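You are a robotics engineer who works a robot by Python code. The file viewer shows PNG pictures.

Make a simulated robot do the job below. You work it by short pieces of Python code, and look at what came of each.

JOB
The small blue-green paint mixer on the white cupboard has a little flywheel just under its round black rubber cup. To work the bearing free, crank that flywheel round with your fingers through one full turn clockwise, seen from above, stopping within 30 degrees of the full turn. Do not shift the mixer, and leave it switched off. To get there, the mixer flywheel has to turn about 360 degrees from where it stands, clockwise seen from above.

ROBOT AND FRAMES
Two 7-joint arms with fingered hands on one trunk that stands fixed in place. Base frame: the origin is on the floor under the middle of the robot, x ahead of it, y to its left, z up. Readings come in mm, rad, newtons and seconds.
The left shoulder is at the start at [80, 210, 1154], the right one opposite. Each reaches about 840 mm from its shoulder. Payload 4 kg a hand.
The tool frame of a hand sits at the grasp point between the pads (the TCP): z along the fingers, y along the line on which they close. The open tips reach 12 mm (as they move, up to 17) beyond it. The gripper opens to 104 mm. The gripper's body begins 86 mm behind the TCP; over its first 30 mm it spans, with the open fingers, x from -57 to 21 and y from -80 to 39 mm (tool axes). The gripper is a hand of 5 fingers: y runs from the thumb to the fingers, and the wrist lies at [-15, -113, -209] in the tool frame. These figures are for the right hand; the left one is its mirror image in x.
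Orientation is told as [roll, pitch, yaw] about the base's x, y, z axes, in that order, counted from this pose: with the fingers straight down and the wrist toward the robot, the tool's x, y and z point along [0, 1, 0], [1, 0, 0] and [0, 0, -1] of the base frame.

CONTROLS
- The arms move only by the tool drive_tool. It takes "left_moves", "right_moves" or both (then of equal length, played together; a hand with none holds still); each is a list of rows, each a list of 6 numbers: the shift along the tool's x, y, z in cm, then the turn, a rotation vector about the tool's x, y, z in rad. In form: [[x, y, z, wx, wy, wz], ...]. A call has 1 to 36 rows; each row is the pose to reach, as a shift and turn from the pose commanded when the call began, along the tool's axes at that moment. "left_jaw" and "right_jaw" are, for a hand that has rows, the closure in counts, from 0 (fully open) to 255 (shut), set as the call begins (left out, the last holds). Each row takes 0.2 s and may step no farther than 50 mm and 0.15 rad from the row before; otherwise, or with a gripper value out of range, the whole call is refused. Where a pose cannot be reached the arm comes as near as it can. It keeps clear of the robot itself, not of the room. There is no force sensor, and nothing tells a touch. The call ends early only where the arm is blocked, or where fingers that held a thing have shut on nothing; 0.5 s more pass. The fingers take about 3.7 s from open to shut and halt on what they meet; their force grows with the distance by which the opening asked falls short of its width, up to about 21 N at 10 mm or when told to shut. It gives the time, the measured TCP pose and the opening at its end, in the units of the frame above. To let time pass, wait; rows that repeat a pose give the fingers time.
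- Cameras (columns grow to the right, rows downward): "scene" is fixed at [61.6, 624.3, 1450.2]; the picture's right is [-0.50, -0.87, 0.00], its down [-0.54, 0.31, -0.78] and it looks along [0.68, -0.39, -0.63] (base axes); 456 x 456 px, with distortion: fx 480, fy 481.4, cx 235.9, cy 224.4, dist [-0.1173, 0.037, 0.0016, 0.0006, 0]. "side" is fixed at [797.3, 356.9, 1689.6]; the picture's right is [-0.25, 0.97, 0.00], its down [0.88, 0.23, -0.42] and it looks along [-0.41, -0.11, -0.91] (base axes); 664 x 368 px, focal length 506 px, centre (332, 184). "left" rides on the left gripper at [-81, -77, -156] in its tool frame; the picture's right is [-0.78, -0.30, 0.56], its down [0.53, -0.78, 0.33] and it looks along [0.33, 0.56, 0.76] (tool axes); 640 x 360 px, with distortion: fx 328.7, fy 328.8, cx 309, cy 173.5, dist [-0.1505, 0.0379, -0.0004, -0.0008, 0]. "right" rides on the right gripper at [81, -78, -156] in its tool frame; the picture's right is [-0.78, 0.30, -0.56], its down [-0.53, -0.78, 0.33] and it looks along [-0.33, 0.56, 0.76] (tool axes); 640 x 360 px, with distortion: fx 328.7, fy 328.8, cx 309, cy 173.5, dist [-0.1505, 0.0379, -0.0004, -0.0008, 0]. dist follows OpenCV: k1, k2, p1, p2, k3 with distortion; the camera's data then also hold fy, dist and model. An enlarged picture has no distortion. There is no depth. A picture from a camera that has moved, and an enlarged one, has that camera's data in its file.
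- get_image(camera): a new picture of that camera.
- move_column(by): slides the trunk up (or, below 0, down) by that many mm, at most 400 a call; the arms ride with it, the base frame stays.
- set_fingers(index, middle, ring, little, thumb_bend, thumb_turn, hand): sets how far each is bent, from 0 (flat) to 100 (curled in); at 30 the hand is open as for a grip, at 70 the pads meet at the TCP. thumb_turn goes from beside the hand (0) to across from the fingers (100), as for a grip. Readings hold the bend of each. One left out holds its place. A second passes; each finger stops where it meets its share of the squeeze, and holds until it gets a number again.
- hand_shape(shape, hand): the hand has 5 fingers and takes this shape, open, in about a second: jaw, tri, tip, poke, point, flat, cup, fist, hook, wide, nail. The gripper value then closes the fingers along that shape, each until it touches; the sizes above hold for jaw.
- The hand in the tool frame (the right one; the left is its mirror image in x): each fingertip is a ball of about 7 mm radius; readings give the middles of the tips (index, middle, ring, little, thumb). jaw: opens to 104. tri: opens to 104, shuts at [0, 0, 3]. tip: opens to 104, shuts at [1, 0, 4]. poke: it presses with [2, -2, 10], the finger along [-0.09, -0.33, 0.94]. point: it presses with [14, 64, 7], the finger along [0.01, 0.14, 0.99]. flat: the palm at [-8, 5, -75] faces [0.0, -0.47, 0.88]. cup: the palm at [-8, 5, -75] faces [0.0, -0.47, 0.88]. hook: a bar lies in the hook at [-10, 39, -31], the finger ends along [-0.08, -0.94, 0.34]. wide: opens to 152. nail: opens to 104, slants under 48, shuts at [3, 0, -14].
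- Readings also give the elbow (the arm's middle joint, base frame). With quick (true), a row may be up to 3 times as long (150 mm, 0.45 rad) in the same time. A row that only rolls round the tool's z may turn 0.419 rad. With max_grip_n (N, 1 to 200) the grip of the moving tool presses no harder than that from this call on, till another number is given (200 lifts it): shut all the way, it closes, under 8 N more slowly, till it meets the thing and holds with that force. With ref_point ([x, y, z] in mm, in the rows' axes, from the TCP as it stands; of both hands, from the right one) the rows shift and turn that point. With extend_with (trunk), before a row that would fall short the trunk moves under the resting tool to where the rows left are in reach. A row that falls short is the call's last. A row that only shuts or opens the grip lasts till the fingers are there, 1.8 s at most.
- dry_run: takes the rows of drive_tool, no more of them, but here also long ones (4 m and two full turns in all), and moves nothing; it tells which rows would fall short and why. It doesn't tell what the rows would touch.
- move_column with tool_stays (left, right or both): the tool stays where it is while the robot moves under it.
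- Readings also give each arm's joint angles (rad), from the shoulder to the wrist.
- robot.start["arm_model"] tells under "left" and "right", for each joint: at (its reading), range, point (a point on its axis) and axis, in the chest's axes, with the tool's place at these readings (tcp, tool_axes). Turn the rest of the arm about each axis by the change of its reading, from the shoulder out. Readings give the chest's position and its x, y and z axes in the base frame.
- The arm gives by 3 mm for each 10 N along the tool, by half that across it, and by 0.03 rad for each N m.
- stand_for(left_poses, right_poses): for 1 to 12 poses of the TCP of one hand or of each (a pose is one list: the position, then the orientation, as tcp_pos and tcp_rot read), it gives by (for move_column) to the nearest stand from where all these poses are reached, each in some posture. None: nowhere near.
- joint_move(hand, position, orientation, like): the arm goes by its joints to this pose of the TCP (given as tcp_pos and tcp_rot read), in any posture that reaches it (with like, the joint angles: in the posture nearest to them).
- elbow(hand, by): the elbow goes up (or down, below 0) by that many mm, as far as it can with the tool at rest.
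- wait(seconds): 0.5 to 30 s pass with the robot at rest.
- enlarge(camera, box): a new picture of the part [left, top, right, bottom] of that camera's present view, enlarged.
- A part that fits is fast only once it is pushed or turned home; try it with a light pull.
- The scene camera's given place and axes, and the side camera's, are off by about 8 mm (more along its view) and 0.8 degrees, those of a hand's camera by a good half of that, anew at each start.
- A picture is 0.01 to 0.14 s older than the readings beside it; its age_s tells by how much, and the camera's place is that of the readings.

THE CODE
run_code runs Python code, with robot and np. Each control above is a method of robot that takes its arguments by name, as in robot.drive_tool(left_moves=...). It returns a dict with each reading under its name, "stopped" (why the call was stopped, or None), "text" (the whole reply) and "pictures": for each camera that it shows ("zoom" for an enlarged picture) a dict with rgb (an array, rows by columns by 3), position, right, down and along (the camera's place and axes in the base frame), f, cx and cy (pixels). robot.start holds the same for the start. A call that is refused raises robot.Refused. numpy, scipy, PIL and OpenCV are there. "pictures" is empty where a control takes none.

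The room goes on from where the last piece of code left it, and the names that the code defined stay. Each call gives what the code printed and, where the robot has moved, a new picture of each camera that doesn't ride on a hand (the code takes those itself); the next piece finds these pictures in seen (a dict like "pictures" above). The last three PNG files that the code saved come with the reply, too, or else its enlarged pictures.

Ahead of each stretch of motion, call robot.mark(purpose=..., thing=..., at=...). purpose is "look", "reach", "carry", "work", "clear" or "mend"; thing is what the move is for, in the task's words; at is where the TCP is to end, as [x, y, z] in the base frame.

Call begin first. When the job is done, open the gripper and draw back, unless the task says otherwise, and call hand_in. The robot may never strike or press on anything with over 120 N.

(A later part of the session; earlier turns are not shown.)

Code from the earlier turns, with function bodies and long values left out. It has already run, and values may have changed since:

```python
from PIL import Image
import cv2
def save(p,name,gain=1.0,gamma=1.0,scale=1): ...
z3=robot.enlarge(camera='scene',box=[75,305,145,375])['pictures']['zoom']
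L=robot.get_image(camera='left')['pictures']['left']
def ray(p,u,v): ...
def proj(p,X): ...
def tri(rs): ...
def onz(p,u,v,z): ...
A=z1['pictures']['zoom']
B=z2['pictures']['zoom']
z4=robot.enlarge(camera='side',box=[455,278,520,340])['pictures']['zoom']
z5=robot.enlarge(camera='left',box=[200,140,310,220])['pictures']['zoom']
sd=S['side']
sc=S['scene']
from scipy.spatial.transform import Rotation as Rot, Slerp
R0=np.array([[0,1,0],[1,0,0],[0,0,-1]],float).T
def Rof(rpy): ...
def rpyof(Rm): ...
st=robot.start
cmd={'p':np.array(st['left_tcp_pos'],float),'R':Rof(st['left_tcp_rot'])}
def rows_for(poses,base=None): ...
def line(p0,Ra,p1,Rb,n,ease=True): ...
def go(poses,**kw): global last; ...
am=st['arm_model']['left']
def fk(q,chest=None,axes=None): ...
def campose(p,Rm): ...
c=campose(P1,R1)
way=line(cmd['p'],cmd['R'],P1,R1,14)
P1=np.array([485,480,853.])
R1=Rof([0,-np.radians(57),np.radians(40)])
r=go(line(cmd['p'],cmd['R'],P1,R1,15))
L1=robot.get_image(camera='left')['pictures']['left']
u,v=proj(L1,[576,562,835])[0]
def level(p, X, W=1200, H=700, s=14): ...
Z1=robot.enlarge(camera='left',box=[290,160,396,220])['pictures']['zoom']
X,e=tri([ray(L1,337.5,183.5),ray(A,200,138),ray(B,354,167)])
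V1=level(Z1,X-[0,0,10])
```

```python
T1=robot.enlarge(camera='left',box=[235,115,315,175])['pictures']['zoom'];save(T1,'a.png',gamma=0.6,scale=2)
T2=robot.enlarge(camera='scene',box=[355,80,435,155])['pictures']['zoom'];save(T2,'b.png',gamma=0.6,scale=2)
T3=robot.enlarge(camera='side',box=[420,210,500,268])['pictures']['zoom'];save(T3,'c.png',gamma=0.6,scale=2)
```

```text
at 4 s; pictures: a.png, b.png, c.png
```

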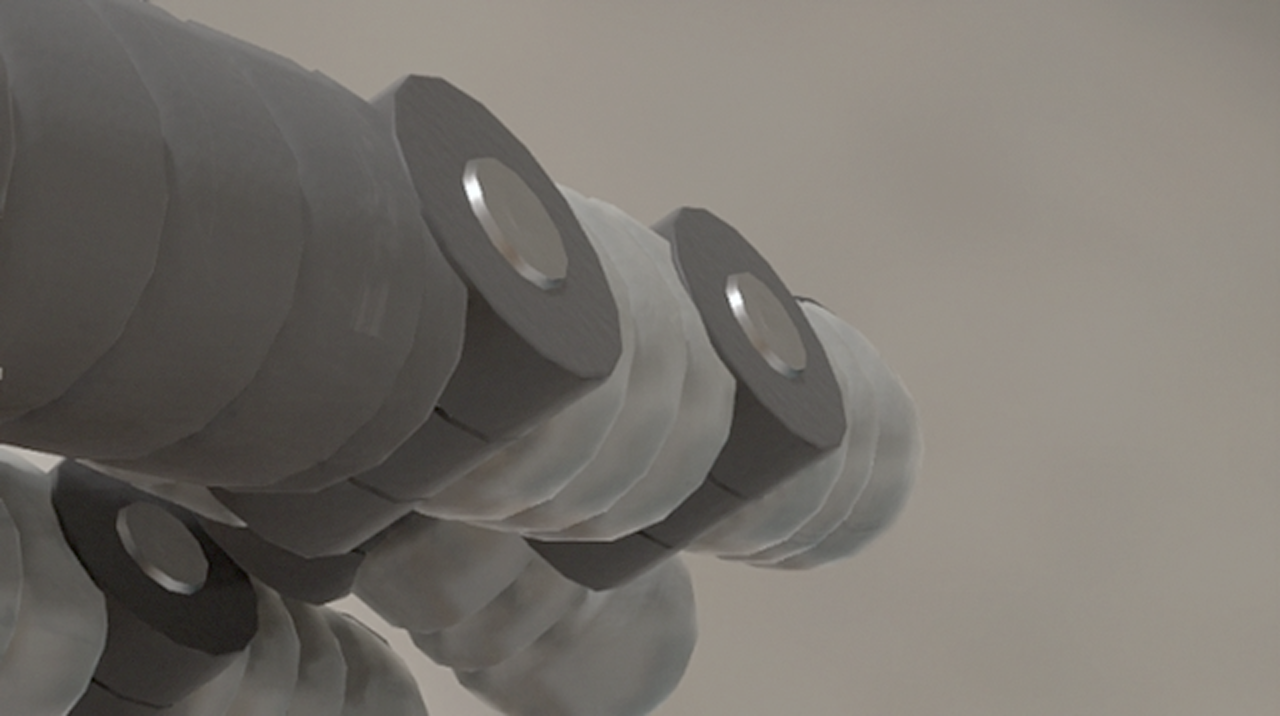

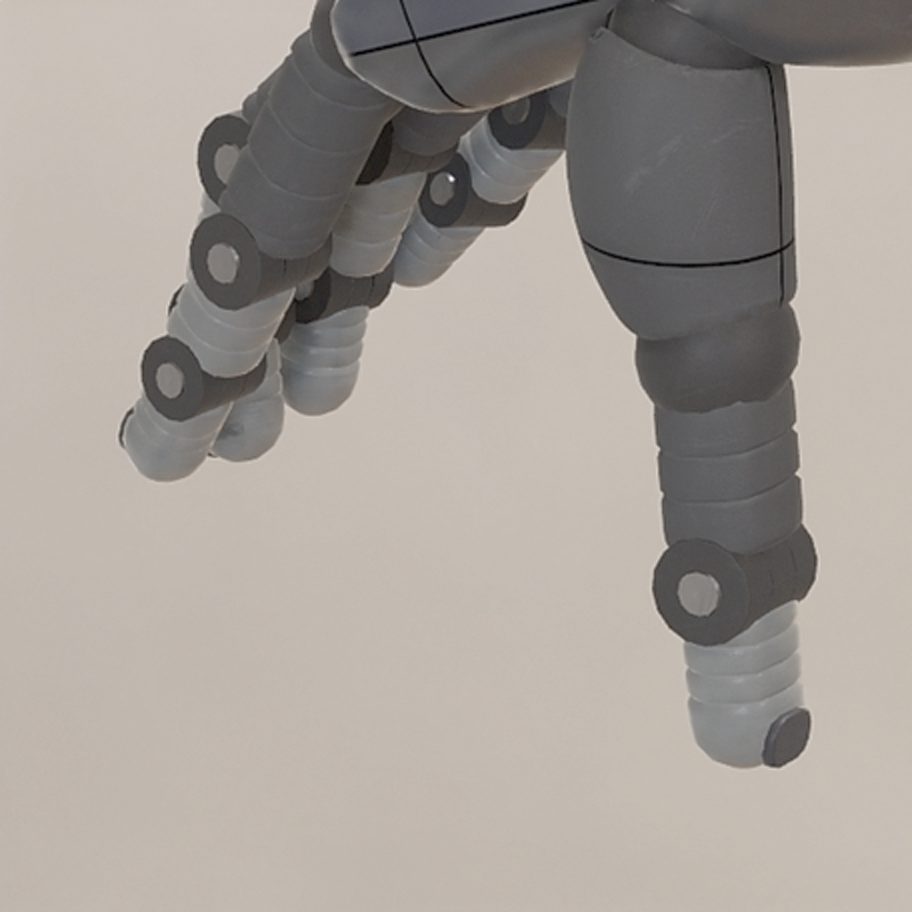

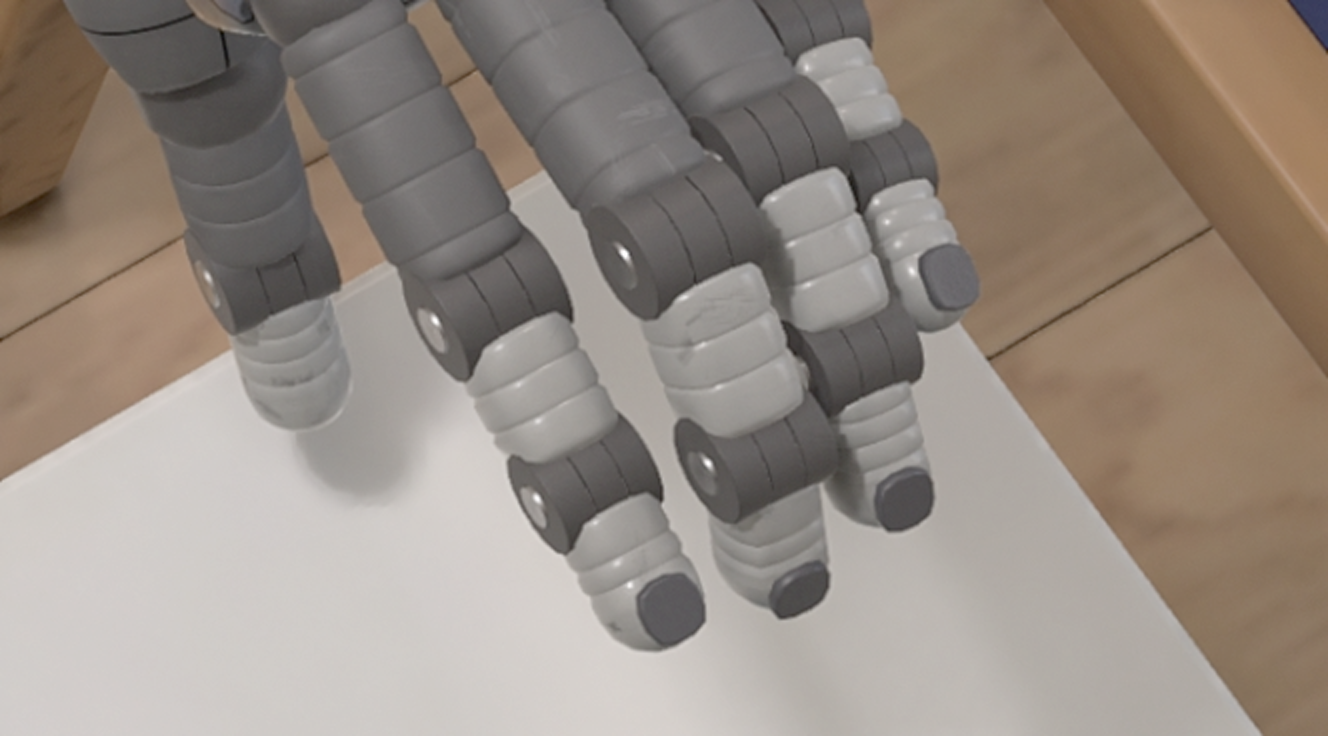

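```python
def tips(r): return np.array(r['left_tcp_pos'])+np.array(r['left_fingertips'])@Rof(r['left_tcp_rot']).T
r1=r
print(tips(r))
T4=robot.enlarge(camera='scene',box=[135,312,205,382])['pictures']['zoom'];save(T4,'a.png',gamma=0.6,scale=2)
print(proj(T4,tips(r))*2);print(proj(T3,tips(r))*2)
T5=robot.enlarge(camera='left',box=[185,145,265,205])['pictures']['zoom'];save(T5,'b.png',gamma=0.6,scale=2)
print(proj(T5,tips(r))*2, T5['f']*2/((tips(r)-T5['position'])@T5['along']))
T6=robot.enlarge(camera='side',box=[465,215,505,245])['pictures']['zoom'];save(T6,'c.png',gamma=0.7,scale=2)
print(proj(T6,tips(r))*2, T6['f']*2/((tips(r)-T6['position'])@T6['along']))
```

```text
[[514.87 498.04 902.52]
 [505.68 512.77 903.83]
 [491.8  523.85 905.89]
 [469.02 523.97 913.59]
 [461.91 461.61 804.09]]
[[276.32 128.86]
 [184.91 228.02]
 [136.05 342.99]
 [205.5  447.77]
 [810.04 836.03]]
[[678.7  568.95]
 [807.23 526.67]
 [913.28 441.5 ]
 [954.19 257.76]
 [325.48 363.69]]
[[1471.94  140.71]
 [1253.91  277.35]
 [ 997.11  411.75]
 [ 599.28  483.52]
 [2130.66 2362.08]] [17.38 16.77 16.58 17.41 24.36]
[[  78.96  977.38]
 [ 327.46  895.64]
 [ 532.48  730.97]
 [ 611.57  375.74]
 [-603.94  580.54]] [15.23 15.21 15.17 15.13 13.35]
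at 4 s; pictures: a.png, b.png, c.png
```

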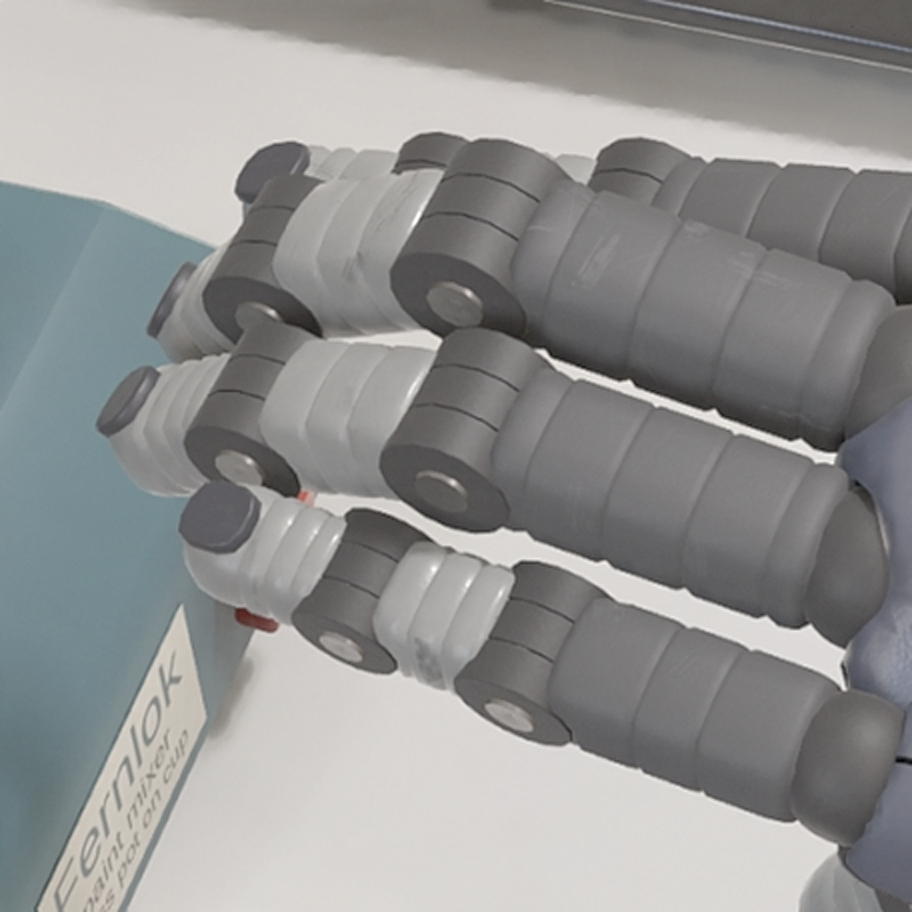

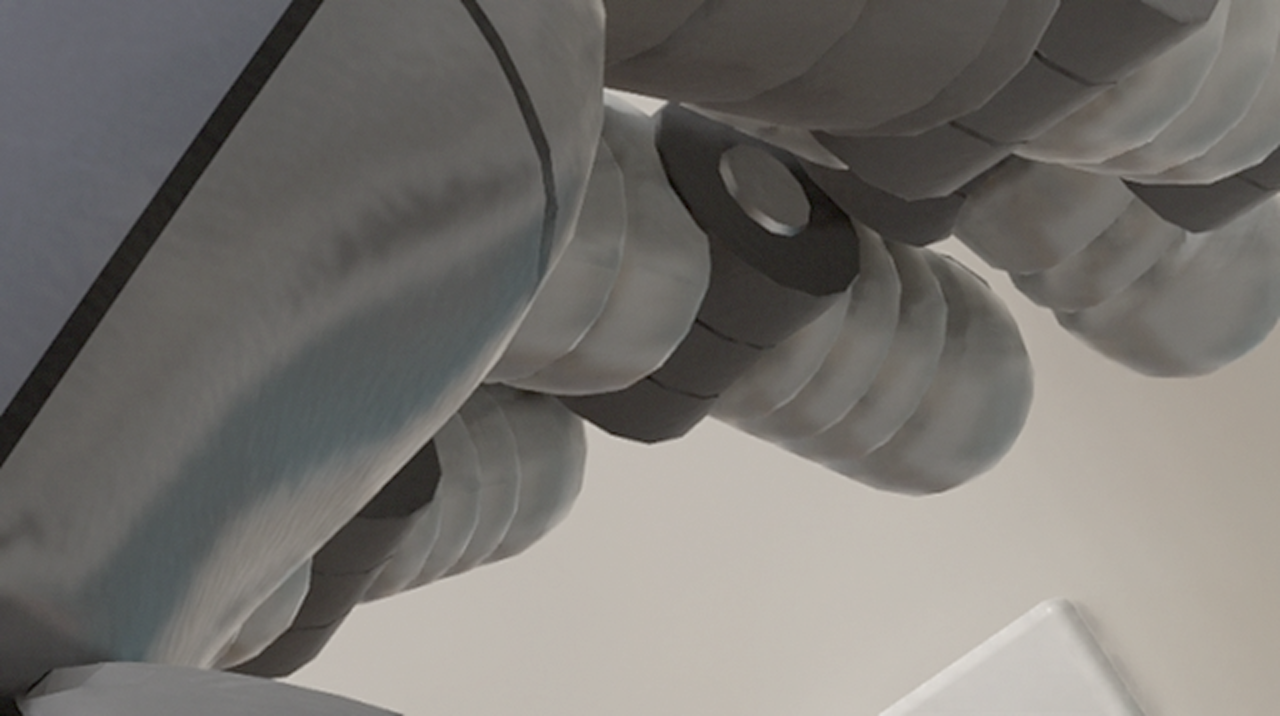

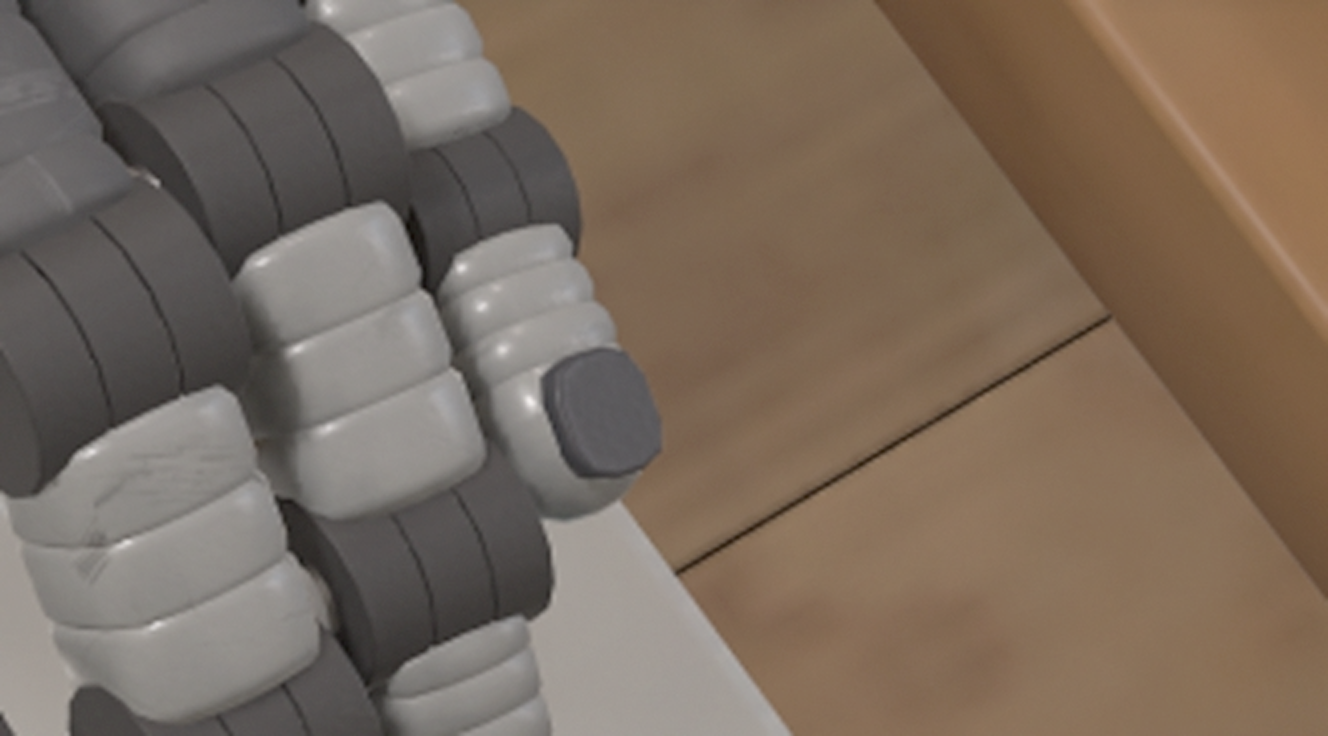

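```python
from scipy.optimize import least_squares
def corr(p,x):
    c=dict(p);M=np.c_[p['right'],p['down'],p['along']]
    M2=M@Rot.from_rotvec(x[3:]).as_matrix()
    c['position']=p['position']+M@x[:3];c['right'],c['down'],c['along']=M2.T;return c
tp=tips(r1)
def lv(Vc,Z,u,v):
    o,d=ray(Vc,u,v);return proj(Z,o+300*d)[0]
obs=[]  # cam, picture, uv, point or name, sigma mm
obs+=[('scene',T4,(120,274),tp[3],0.8),('scene',T4,(85,219),tp[2],1.0),
      ('side',T6,(285,217.5),tp[3],0.7),('side',T3,(324,299),tp[0],0.7),('side',T3,(148,187),tp[4],0.8),('side',T3,(384,278),tp[1],0.9),
      ('left',T5,(457,188),tp[2],0.6),('left',T5,(243,228),tp[3],0.7),('left',T5,(585,128),tp[1],0.7),('left',T1,(398,221),tp[0],0.7)]
t0=tips(st)
obs+=[('scene',sc,(390,362),t0[4],1.5),('side',sd,(401,102),t0[0],2)]
tR=np.array(st['right_tcp_pos'])+np.array(st['right_fingertips'])@Rof(st['right_tcp_rot']).T
obs+=[('scene',T2,(372,356),tR[4],1.5),('scene',T2,(84,219),tR[0],1.5)]
obs+=[('scene',z3,(211.5,186),'cup',0.5),('side',z4,(327,184.5),'cup',0.5),('left',Z1,lv(V1,Z1,598,92),'cup',0.7),
      ('scene',z3,(437,145),'fr',1),('side',z4,(110,145),'fr',0.7),('left',Z1,lv(V1,Z1,1128,484),'fr',1.2),
      ('scene',z3,(307,400),'fl',0.7),('left',z5,(258,248),'fl',1.5),
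      ('scene',A,(404,183),'led',0.7),('side',z4,(37,106),'led',1),('left',z5,(438,101.5),'led',1.5),('left',L1,(417.5,236.7),'led',1),
      ('scene',sc,(191.5,452.5),'corner',2),('side',sd,(467.5,214),'corner',2),('left',L,(308,268),'corner',2.5)]
def bundle(obs):
    names=sorted({o[3] for o in obs if isinstance(o[3],str)})
    X0=[tri([ray(o[1],*o[2]) for o in obs if isinstance(o[3],str) and o[3]==n])[0] for n in names]
    ci={'scene':0,'side':6,'left':12}
    sg=np.r_[[6,6,10],[.01]*3,[6,6,10],[.01]*3,[3,3,5],[.006]*3]
    def f(x):
        res=list(x[:18]/sg)
        for cn,p,uv,P,s in obs:
            c=corr(p,x[ci[cn]:ci[cn]+6])
            if isinstance(P,str): i=18+3*names.index(P);P=x[i:i+3]
            res+=list((proj(c,P)[0]-uv)*((P-c['position'])@c['along'])/c['f']/s)
        return np.array(res)
    s=least_squares(f,np.r_[np.zeros(18),np.ravel(X0)],x_scale=np.r_[sg,np.ones(3*len(names))])
    cov=np.linalg.inv(s.jac.T@s.jac);sd_=np.sqrt(np.diag(cov))
    for i,n in enumerate(names): print(n,s.x[18+3*i:21+3*i],sd_[18+3*i:21+3*i])
    print('prior',s.fun[:18]);print(s.fun[18:].reshape(-1,2).T)
    return {k:s.x[v:v+6] for k,v in ci.items()},{n:s.x[18+3*i:21+3*i] for i,n in enumerate(names)}
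CC,PT=bundle(obs)
Rt=Rof(r1['left_tcp_rot']);pt=np.array(r1['left_tcp_pos'])
def totool(X,r): return (X-np.array(r['left_tcp_pos']))@Rof(r['left_tcp_rot'])
c4=corr(T4,CC['scene'])
for n,uv in [('tip',(240,548)),('dip',(362,592)),('pip',(535,655)),('mcp',(870,770))]:
    o,d=ray(c4,uv[0]/2,uv[1]/2);o=totool(o,r1);d=d@Rt
    print(n,[o+d*(x-o[0])/d[0] for x in (43,46)])
print('dip',totool(tri([ray(c4,181,296),ray(corr(T6,CC['side']),248,96)])[0],r1))
print('scale',np.linalg.norm(PT['cup']-corr(Z1,CC['left'])['position'])/(V1['f']/14))
```

```text
corner [382.03 521.26 777.71] [1.49 1.4  2.89]
cup [575.9  562.28 866.86] [0.63 0.61 0.8 ]
fl [521.45 561.33 844.49] [2.11 0.83 2.66]
fr [576.15 506.79 845.57] [0.78 0.72 1.11]
led [560.8  491.38 806.09] [0.86 0.71 1.18]
prior [-0.19 -0.75  0.56  0.33 -0.1   1.81  0.38 -1.05  0.1  -0.67  0.03 -1.26
  1.66  0.74  1.58  0.12 -0.88  0.49]
[[ 0.19 -0.06 -0.93 -0.1   0.57  1.22 -0.39  0.56  0.32  0.36 -0.06  0.08
  -0.36  0.09 -0.19  0.38  0.67 -0.4  -0.58 -0.6   0.06 -0.2   0.47 -0.13
  -0.74 -0.04  0.03 -0.73 -0.91]
 [-0.52 -0.02 -0.   -0.3   1.18 -0.05  0.48 -0.11 -1.26  0.86  0.48 -1.
   0.31 -0.15 -0.84 -0.63  0.89  0.33  0.13 -0.14  0.17 -0.35  0.7   0.43
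  -0.29 -0.53  0.5   0.01 -0.11]]
tip [array([ 43.  ,  56.27, -17.6 ]), array([ 46.  ,  59.14, -22.1 ])]
dip [array([ 43.  ,  47.43, -28.8 ]), array([ 46.  ,  50.38, -33.2 ])]
pip [array([ 43.  ,  34.95, -44.43]), array([ 46.  ,  38.02, -48.69])]
mcp [array([ 43.  ,  12.26, -74.9 ]), array([ 46.  ,  15.53, -78.88])]
dip [ 46.77  51.14 -33.88]
scale 0.9765490144630896
at 4 s; pictures: none, as the robot has not moved
```

```python
C=np.array([575.9,562.3,845.9])   # axis at housing top
nup=np.array([-0.83,0.5,-0.25]);nup/=np.linalg.norm(nup)
def Ryaw(yaw,n=None):
    n=nup if n is None else n
    h1=np.array([0,0,1.])-n[2]*n;h1/=np.linalg.norm(h1);h2=np.cross(n,h1)
    return Rot.from_euler('z',yaw,degrees=True).as_matrix()@np.array([h1,h2,n])
tipL=np.array([43,40,-11.])
def pose(phi,rad,h,yaw):
    Rm=Ryaw(yaw);a=np.radians(phi)
    return C+[rad*np.cos(a),rad*np.sin(a),h]-Rm@tipL,Rm
P2,R2=pose(195,70,12,30)
way=line(cmd['p'],cmd['R'],P2,R2,11)
ft=np.array(r1['left_fingertips'])
for p,Rm in way:
    w=p+ft@Rm.T; print(np.round(np.linalg.norm((w-C)[:,:2],axis=1)),np.round(w[:,2]),'thumb',w[4],'wrist',p+Rm@[15,-113,-209])
print(robot.dry_run(left_moves=rows_for(way+[pose(195-k*11,23,5.5,30-k*6.5) for k in range(11)]))['text'])
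```

```text
[ 86.  84.  91. 112. 149.] [902. 902. 903. 910. 802.] thumb [468.17 459.83 802.38] wrist [298.91 338.37 869.48]
[ 82.  80.  88. 110. 143.] [904. 903. 902. 908. 804.] thumb [476.71 458.8  803.7 ] wrist [305.95 337.   866.21]
[ 76.  76.  85. 108. 137.] [906. 903. 901. 905. 806.] thumb [487.06 457.66 805.74] wrist [314.86 335.13 862.66]
[ 71.  72.  82. 105. 131.] [907. 903. 899. 901. 809.] thumb [498.69 456.56 808.62] wrist [325.4  332.8  859.22]
[ 66.  68.  79. 102. 125.] [908. 902. 897. 896. 812.] thumb [511.05 455.61 812.36] wrist [337.21 330.09 856.26]
[ 60.  63.  75.  99. 119.] [909. 901. 894. 891. 817.] thumb [523.57 454.95 816.86] wrist [349.82 327.15 854.05]
[ 55.  59.  71.  95. 115.] [908. 899. 890. 886. 822.] thumb [535.69 454.63 821.93] wrist [362.66 324.18 852.73]
[ 51.  56.  68.  91. 111.] [908. 897. 886. 880. 827.] thumb [546.87 454.67 827.23] wrist [375.09 321.37 852.29]
[ 47.  52.  64.  87. 109.] [906. 895. 883. 875. 832.] thumb [556.64 454.99 832.37] wrist [386.43 318.89 852.58]
[ 44.  50.  61.  83. 107.] [905. 892. 879. 871. 837.] thumb [564.59 455.48 836.92] wrist [395.99 316.88 853.31]
[ 42.  47.  58.  80. 106.] [904. 891. 877. 868. 840.] thumb [570.34 455.98 840.43] wrist [403.11 315.44 854.14]
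left hand would fall short: row 16, 17, 18, 19, 20, 21, 22 (row 16: joint 7 at its end (1 is at the shoulder); short by 5.0 mm and 0.122 rad; another posture of the arm reaches the last pose; with extend_with the robot looks for a place from which the rows are in reach)
left fingertips at the last pose, as now bent (base frame): [[593.0, 562.0, 900.0], [596.0, 571.0, 886.0], [596.0, 583.0, 874.0], [580.0, 600.0, 864.0], [523.0, 492.0, 837.0]]
at 4 s; pictures: scene, side
```

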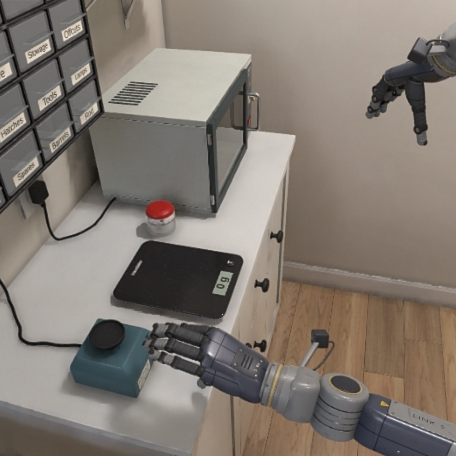

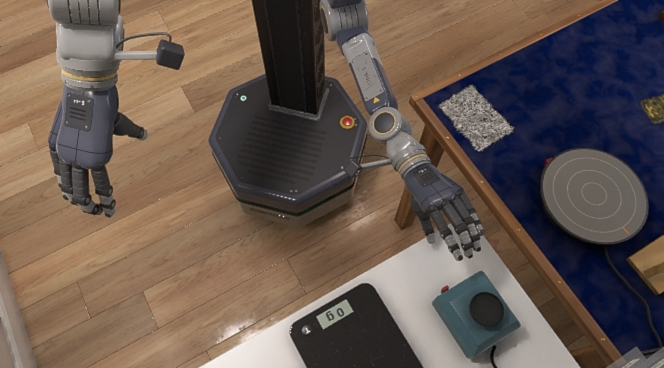

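```python
P2,R2=pose(205,70,12,35)
way=line(cmd['p'],cmd['R'],P2,R2,11)
for p,Rm in way[5:]:
    w=p+ft@Rm.T; print(np.round(np.linalg.norm((w-C)[:,:2],axis=1)),np.round(w[:,2]),'thumb',w[4],'wrist',p+Rm@[15,-113,-209])
for y1 in (20,15,10):
    print(y1,robot.dry_run(left_moves=rows_for(way+[pose(240-k*(240-(y1+120))/10,23,5.5,38-k*(38-y1)/10) for k in range(11)]))['text'].split('\n')[0])
# thumb in the mixer's frame (u: toward back, w: toward right)
eu=np.array([1,1,0])/2**.5;ew=np.array([1,-1,0])/2**.5
for p,Rm in way: t=p+Rm@ft[4]-C;print(round(t@eu),round(t@ew),round(t[2]),end=' | ')
print('led',(PT['led']-C)@eu,(PT['led']-C)@ew)
```

```text
[ 61.  64.  75.  99. 120.] [909. 901. 894. 891. 817.] thumb [529.94 451.24 816.56] wrist [362.41 314.8  851.49]
[ 56.  60.  71.  95. 117.] [909. 899. 890. 886. 822.] thumb [543.39 450.34 821.66] wrist [378.17 309.7  850.43]
[ 52.  56.  67.  90. 114.] [908. 897. 886. 881. 827.] thumb [555.82 449.88 827.02] wrist [393.41 305.05 850.47]
[ 48.  52.  63.  86. 113.] [907. 895. 883. 875. 832.] thumb [566.7  449.8  832.24] wrist [407.28 301.06 851.38]
[ 45.  49.  60.  82. 112.] [905. 892. 880. 871. 837.] thumb [575.55 449.97 836.86] wrist [418.95 297.9  852.76]
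[ 43.  47.  57.  79. 112.] [904. 891. 877. 868. 840.] thumb [581.97 450.25 840.43] wrist [427.62 295.68 854.14]
20 every row is in reach
15 every row is in reach
10 every row is in reach
-149 -3 -44 | -143 5 -42 | -136 14 -40 | -128 24 -38 | -120 35 -34 | -111 46 -29 | -102 56 -24 | -94 65 -19 | -86 73 -14 | -80 79 -9 | -75 84 -5 | led -60.82852455051781 39.46729649530518
at 4 s; pictures: scene, side
```

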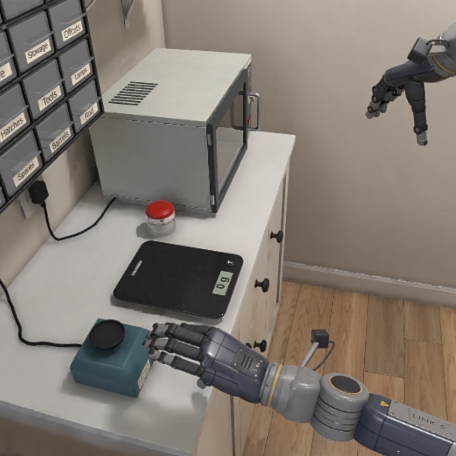

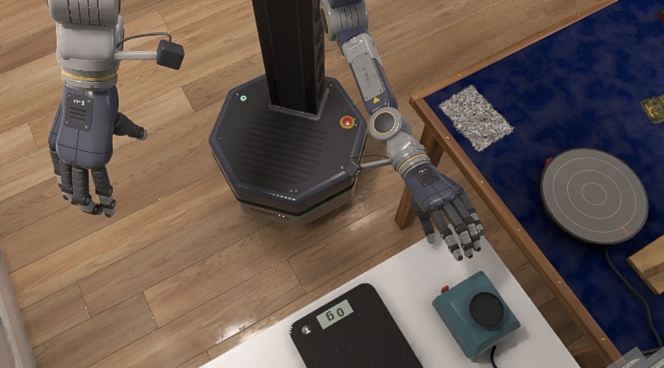

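```python
robot.mark(purpose='reach',thing='mixer flywheel',at=P2.tolist())
r=go(way)
r2=robot.set_fingers(index=5,middle=5,ring=5,little=46,thumb_bend=12,hand='left');last=r2
print(r2['text'])
def zoomat(camera,X,w=106,h=60,base=None):
    p=robot.get_image(camera=camera)['pictures'][camera]
    u,v=proj(corr(p,CC[camera]),X)[0]
    return p,robot.enlarge(camera=camera,box=[int(u-w/2),int(v-h/2),int(u+w/2),int(v+h/2)])['pictures']['zoom']
L2,Z2=zoomat('left',(C+tips(r2)[3])/2+[8,0,0],160,90)
save(L2,'a.png',scale=2);save(Z2,'b.png',gamma=0.6,scale=2)
_,S2=zoomat('side',tips(r2)[3]+[10,0,0],110,70);save(S2,'c.png',gamma=0.7,scale=2)
print(tips(r2)-C)
```

```text
stopped None t 7.2 tcp [556.7, 495.5, 871.7] err [-0.18  0.6   0.87] rot err mrad [ 4.72  3.54 -0.67] gap 104.0 q [0.384, 0.25, -0.19, 1.253, -1.703, -0.965, 2.716]
time: 8.5
left_tcp_pos: [556.7, 495.5, 871.9]
left_tcp_rot: [-1.277, -0.529, 2.031]
left_finger_gap: 125.3
left_shape: fingers
left_bend: [23.0, 11.0, 5.0, 46.0, 15.0, 97.0]
left_fingertips: [[-9.2, 68.6, -0.3], [10.6, 90.7, -7.3], [32.5, 91.9, -17.6], [43.4, 41.4, -11.8], [1.1, -73.2, -3.9]]
left_joint angles: [0.384, 0.251, -0.19, 1.253, -1.703, -0.967, 2.716]
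left_elbow: [128.1, 236.0, 854.5]
right_tcp_pos: [573.0, 6.0, 1069.3]
right_tcp_rot: [-0.003, 0.003, 0.0]
right_finger_gap: 103.7
right_shape: jaw
right_bend: [30.0, 30.0, 30.0, 30.0, 30.0, 97.0]
right_fingertips: [[5.4, 58.2, 2.5], [-10.6, 59.0, 3.8], [-28.0, 58.6, -0.1], [-43.0, 56.7, -18.8], [-0.1, -59.4, 2.5]]
right_joint angles: [-0.209, 1.243, -0.44, 1.346, 0.138, -1.95, 0.578]
right_elbow: [352.5, -160.7, 1039.4]
trunk travel left (down, up): [-529.0, 311.0]
chest position: [4.3, 0.1, 1153.9]
chest axes: [[1.0, 0.0, -0.0027], [0.0, 1.0, -0.0008], [0.0027, 0.0008, 1.0]]
[[ -41.38  -16.7    68.3 ]
 [ -64.79    2.52   64.84]
 [ -83.79    4.38   49.92]
 [ -65.    -28.14   13.98]
 [   5.25 -125.25  -10.88]]
at 8 s; pictures: scene, side, a.png, b.png, c.png
```

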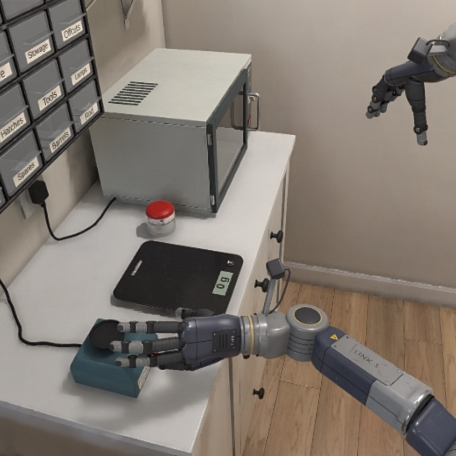

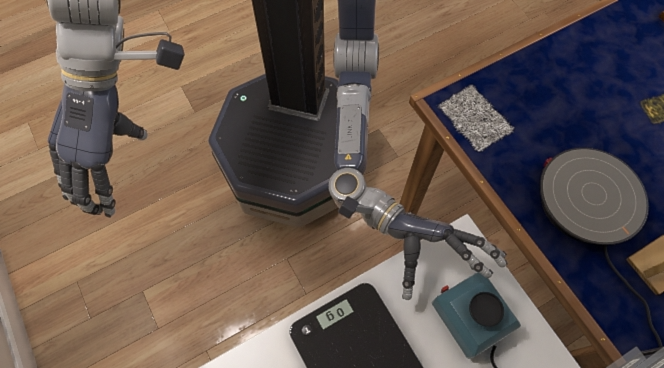

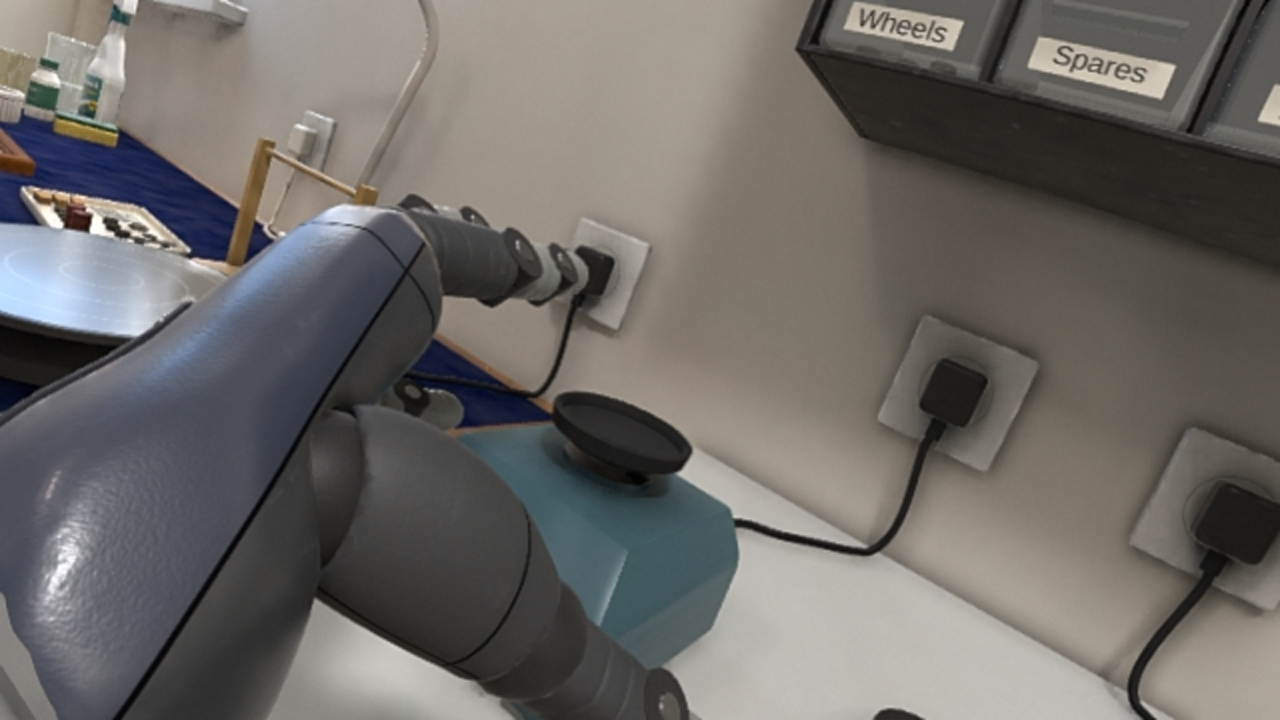

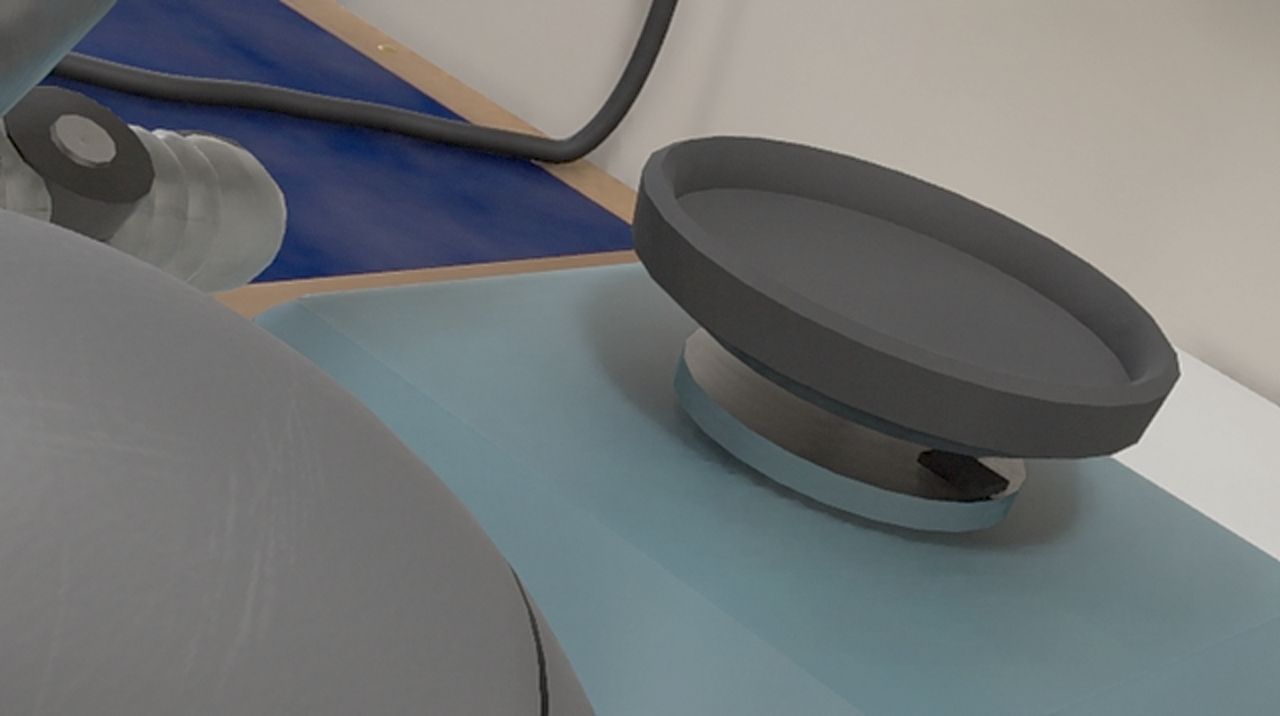

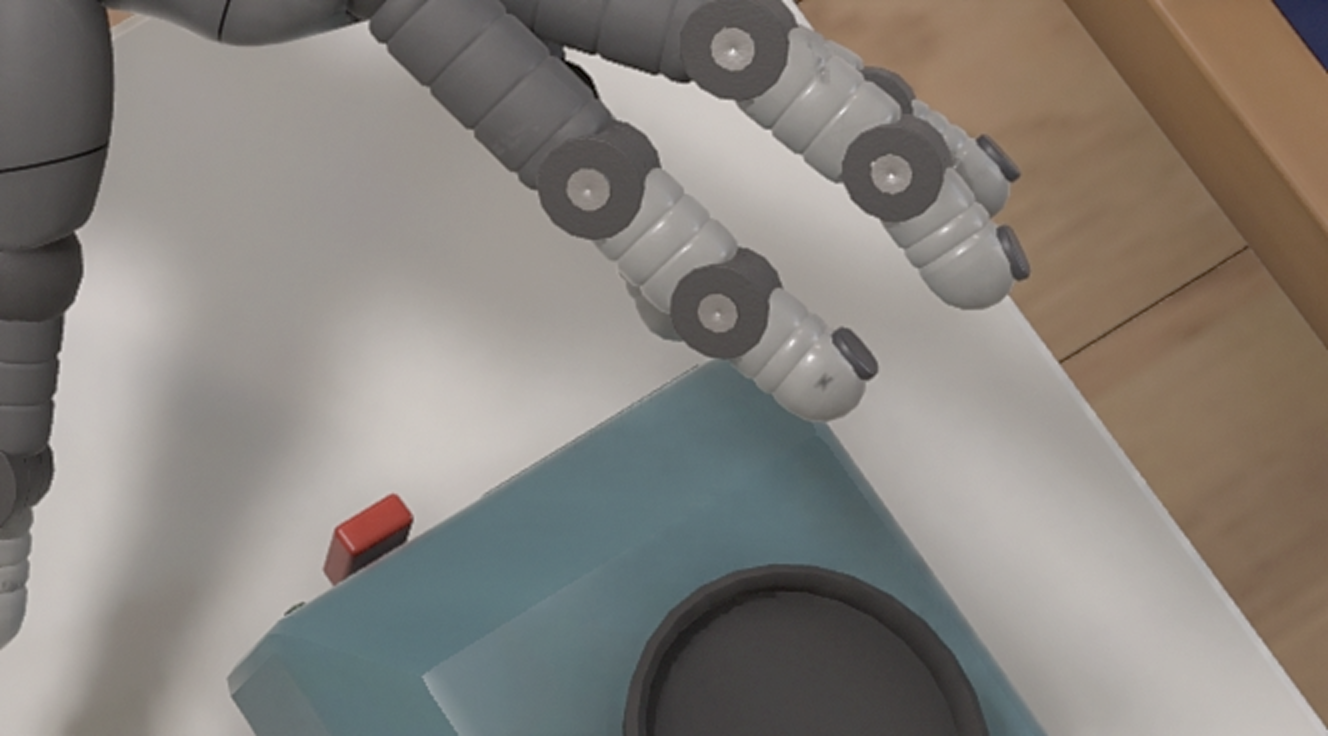

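```python
from scipy.ndimage import map_coordinates, gaussian_filter
def circ(Cc,r_,z,a): a=np.radians(a);return Cc+np.c_[r_*np.cos(a),r_*np.sin(a),np.full(len(a),z)]
def overlay(p,Cc,name,tip=None,cam='left',gamma=0.6,rings=None,sc_=2,tr=5.8):
    c=corr(p,CC[cam]);im=cv2.resize(((p['rgb']/255.)**gamma*255).astype(np.uint8),None,fx=sc_,fy=sc_,interpolation=cv2.INTER_CUBIC)
    for r_,z in rings or [(28.1,19.8),(27.1,13.9),(18,4),(18,.8)]:
        for u,v in proj(c,circ(Cc,r_,z,np.arange(0,360,5))): cv2.circle(im,(int(round((u+.5)*sc_-.5)),int(round((v+.5)*sc_-.5))),1,(255,255,0),-1)
    if tip is not None:
        u,v=proj(c,tip)[0];rr=tr*c['f']/((tip-c['position'])@c['along'])
        cv2.circle(im,(int(u*sc_),int(v*sc_)),int(rr*sc_),(255,0,0),1);cv2.circle(im,(int(u*sc_),int(v*sc_)),2,(255,0,0),-1)
    Image.fromarray(im).save(name)
_,Z2c=zoomat('left',C+[0,0,11],106,60)
overlay(Z2c,C,'a.png')
_,Z2t=zoomat('left',tips(r2)[3],80,45)
overlay(Z2t,C,'b.png',tips(r2)[3])
_,Z2s=zoomat('scene',tips(r2)[3],70,70)
overlay(Z2s,C,'c.png',tips(r2)[3],cam='scene')
```

```text
at 8 s; pictures: a.png, b.png, c.png
```

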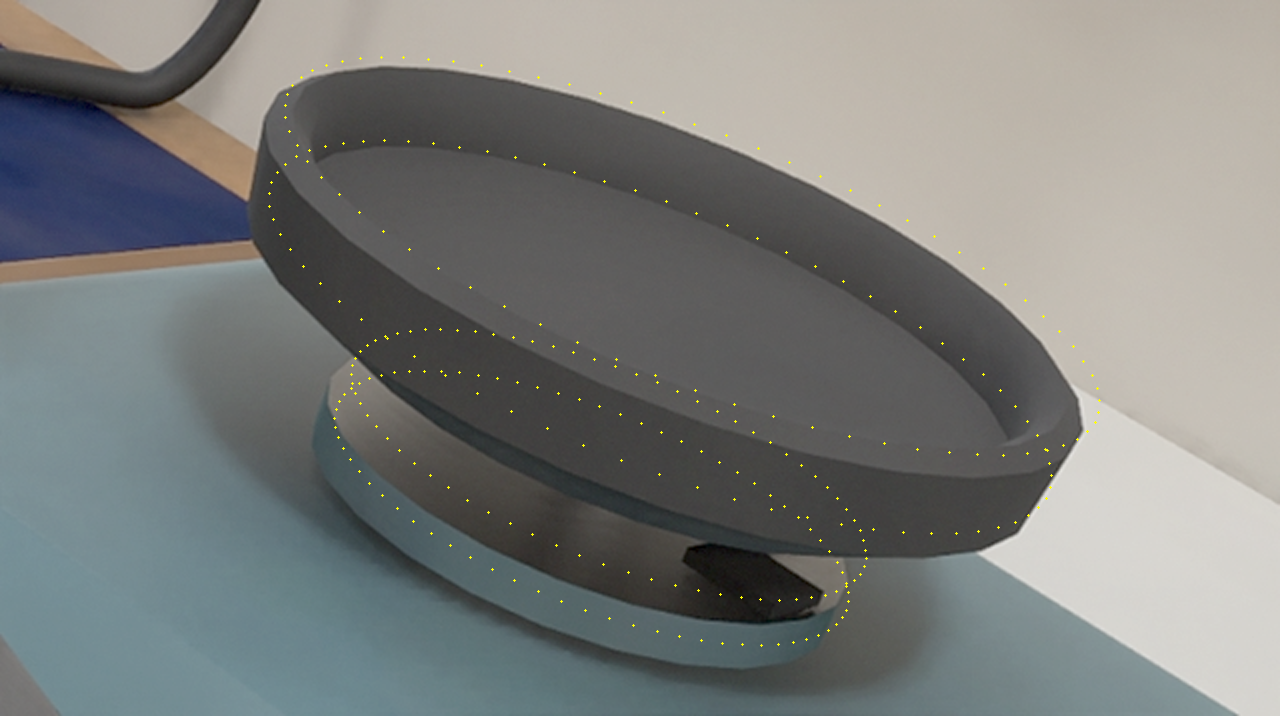

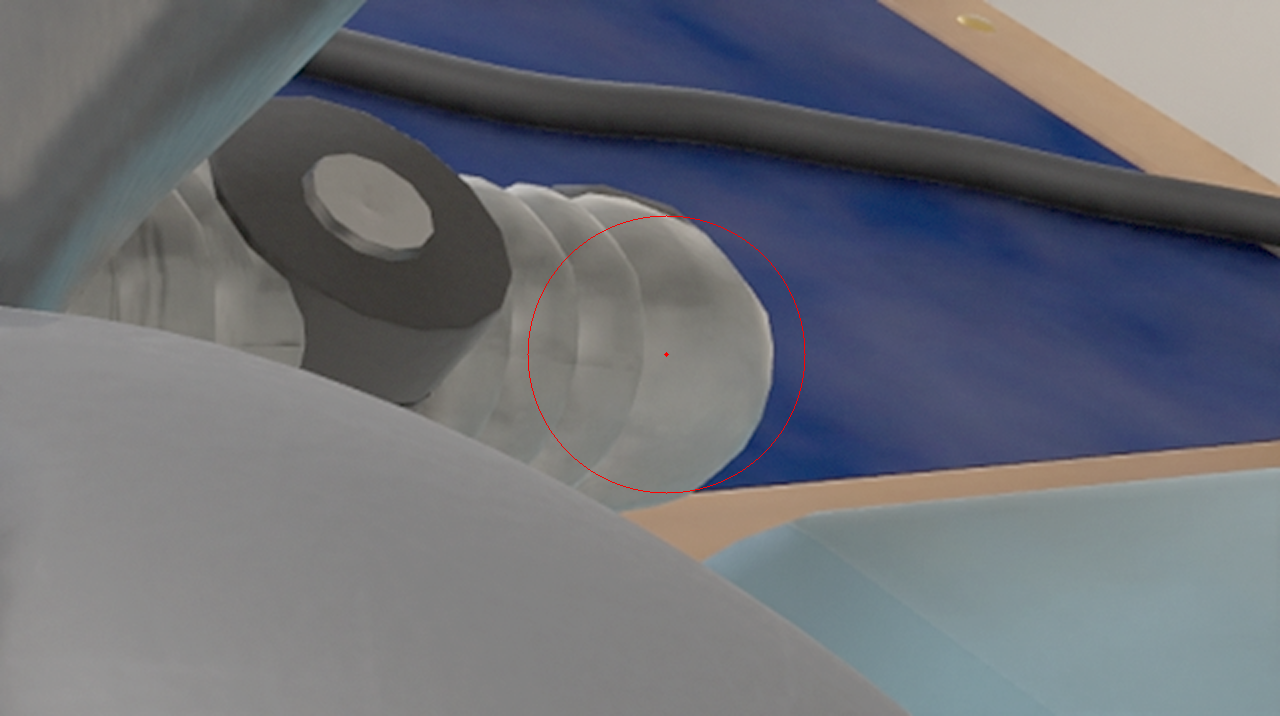

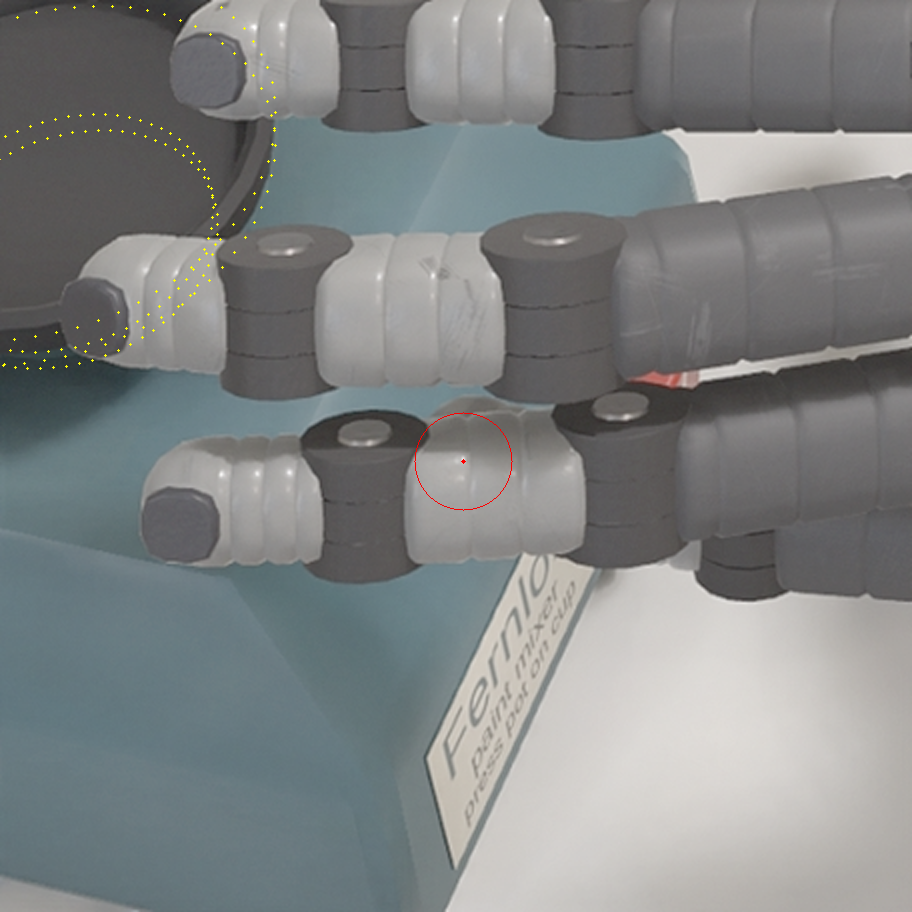

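```python
from scipy.optimize import minimize
RINGS=[(28.0,19.8,0),(27.0,13.9,0),(26.6,21.0,180),(18,4,0),(18,.8,0)]
def fitC(p,C0,cam='left',verbose=True):
    c=corr(p,CC[cam]);d=c['position']-C0;az=np.degrees(np.arctan2(d[1],d[0]))
    im=(p['rgb']/255.)**0.6
    a=np.arange(-85,86,2.)
    al=-d/np.linalg.norm(d);rt=np.cross(al,[0,0,1]);rt/=np.linalg.norm(rt);dn=np.cross(al,rt);Bm=np.array([rt,dn,al*6])
    def score(x,G,rings=RINGS):
        Cc=C0+x@Bm;s=0
        for r_,z,o in rings:
            uv=proj(c,circ(Cc,r_,z,a+az+o));t=np.gradient(uv,axis=0);t/=np.linalg.norm(t,axis=1)[:,None]
            g=np.array([map_coordinates(G[0][...,k],uv.T[::-1],order=1)*-t[:,1]+map_coordinates(G[1][...,k],uv.T[::-1],order=1)*t[:,0] for k in range(3)])
            s+=np.sqrt(np.linalg.norm(g,axis=0)+1e-4).sum()
        return -s
    x=np.zeros(3)
    for sg in (2.5,1.2):
        G=[gaussian_filter(im,(sg,sg,0),order=(0,1,0)),gaussian_filter(im,(sg,sg,0),order=(1,0,0))]
        if sg>2: x=min((np.array([i,j,0.]) for i in np.arange(-4,4.1,.5) for j in np.arange(-4,4.1,.5)),key=lambda x:score(x,G))
        x=minimize(score,x,args=(G,),method='Nelder-Mead',options={'initial_simplex':x+np.r_[np.zeros((1,3)),np.eye(3)*.25],'xatol':.005}).x
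    if verbose: print('fit: right,down,depth',x*[1,1,6],'C',C0+x@Bm,'cam az',round(az),'el',round(np.degrees(np.arcsin(-al[2]))))
    return C0+x@Bm
C2=fitC(Z2c,C);C1=fitC(Z1,C)
overlay(Z2c,C2,'a.png');overlay(Z1,C1,'b.png')
rr=[]
for p,Cc in ((Z1,C1),(Z2c,C2)):
    o=corr(p,CC['left'])['position'];rr.append((o,(Cc-o)/np.linalg.norm(Cc-o)))
print(tri(rr))
def topview(p,Cc,z,name=None,cam='left',s=14,R_=26,gamma=0.45):
    c=corr(p,CC[cam]);g=np.arange(-R_*s,R_*s)/s;xx,yy=np.meshgrid(g,-g)
    m=proj(c,Cc+np.c_[xx.ravel(),yy.ravel(),np.full(xx.size,z)]).reshape(len(g),len(g),2).astype(np.float32)
    im=cv2.remap(((p['rgb']/255.)**gamma*255).astype(np.uint8),m[...,0],m[...,1],cv2.INTER_CUBIC)
    for a in range(0,360,15):
        f=lambda r_:(int((R_+r_*np.cos(np.radians(a)))*s),int((R_-r_*np.sin(np.radians(a)))*s))
        cv2.line(im,f(19),f(21),(255,255,0),1);cv2.putText(im,str(a),(f(23)[0]-12,f(23)[1]+4),0,.4,(255,255,0),1)
    cv2.circle(im,(R_*s,R_*s),2,(255,0,0),-1)
    if name: Image.fromarray(im).save(name)
    return im
topview(Z2c,C2,5.2,'c.png');
```

```text
fit: right,down,depth [-0.72  1.73 -1.95] C [574.52 560.16 844.97] cam az -106 el 21
fit: right,down,depth [-0.   -0.57 -2.6 ] C [574.5  560.18 846.69] cam az -123 el 5
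(array([573.38, 557.7 , 846.49]), [np.float64(0.6125749015350492), np.float64(0.6125749015347576)])
at 8 s; pictures: a.png, b.png, c.png
```

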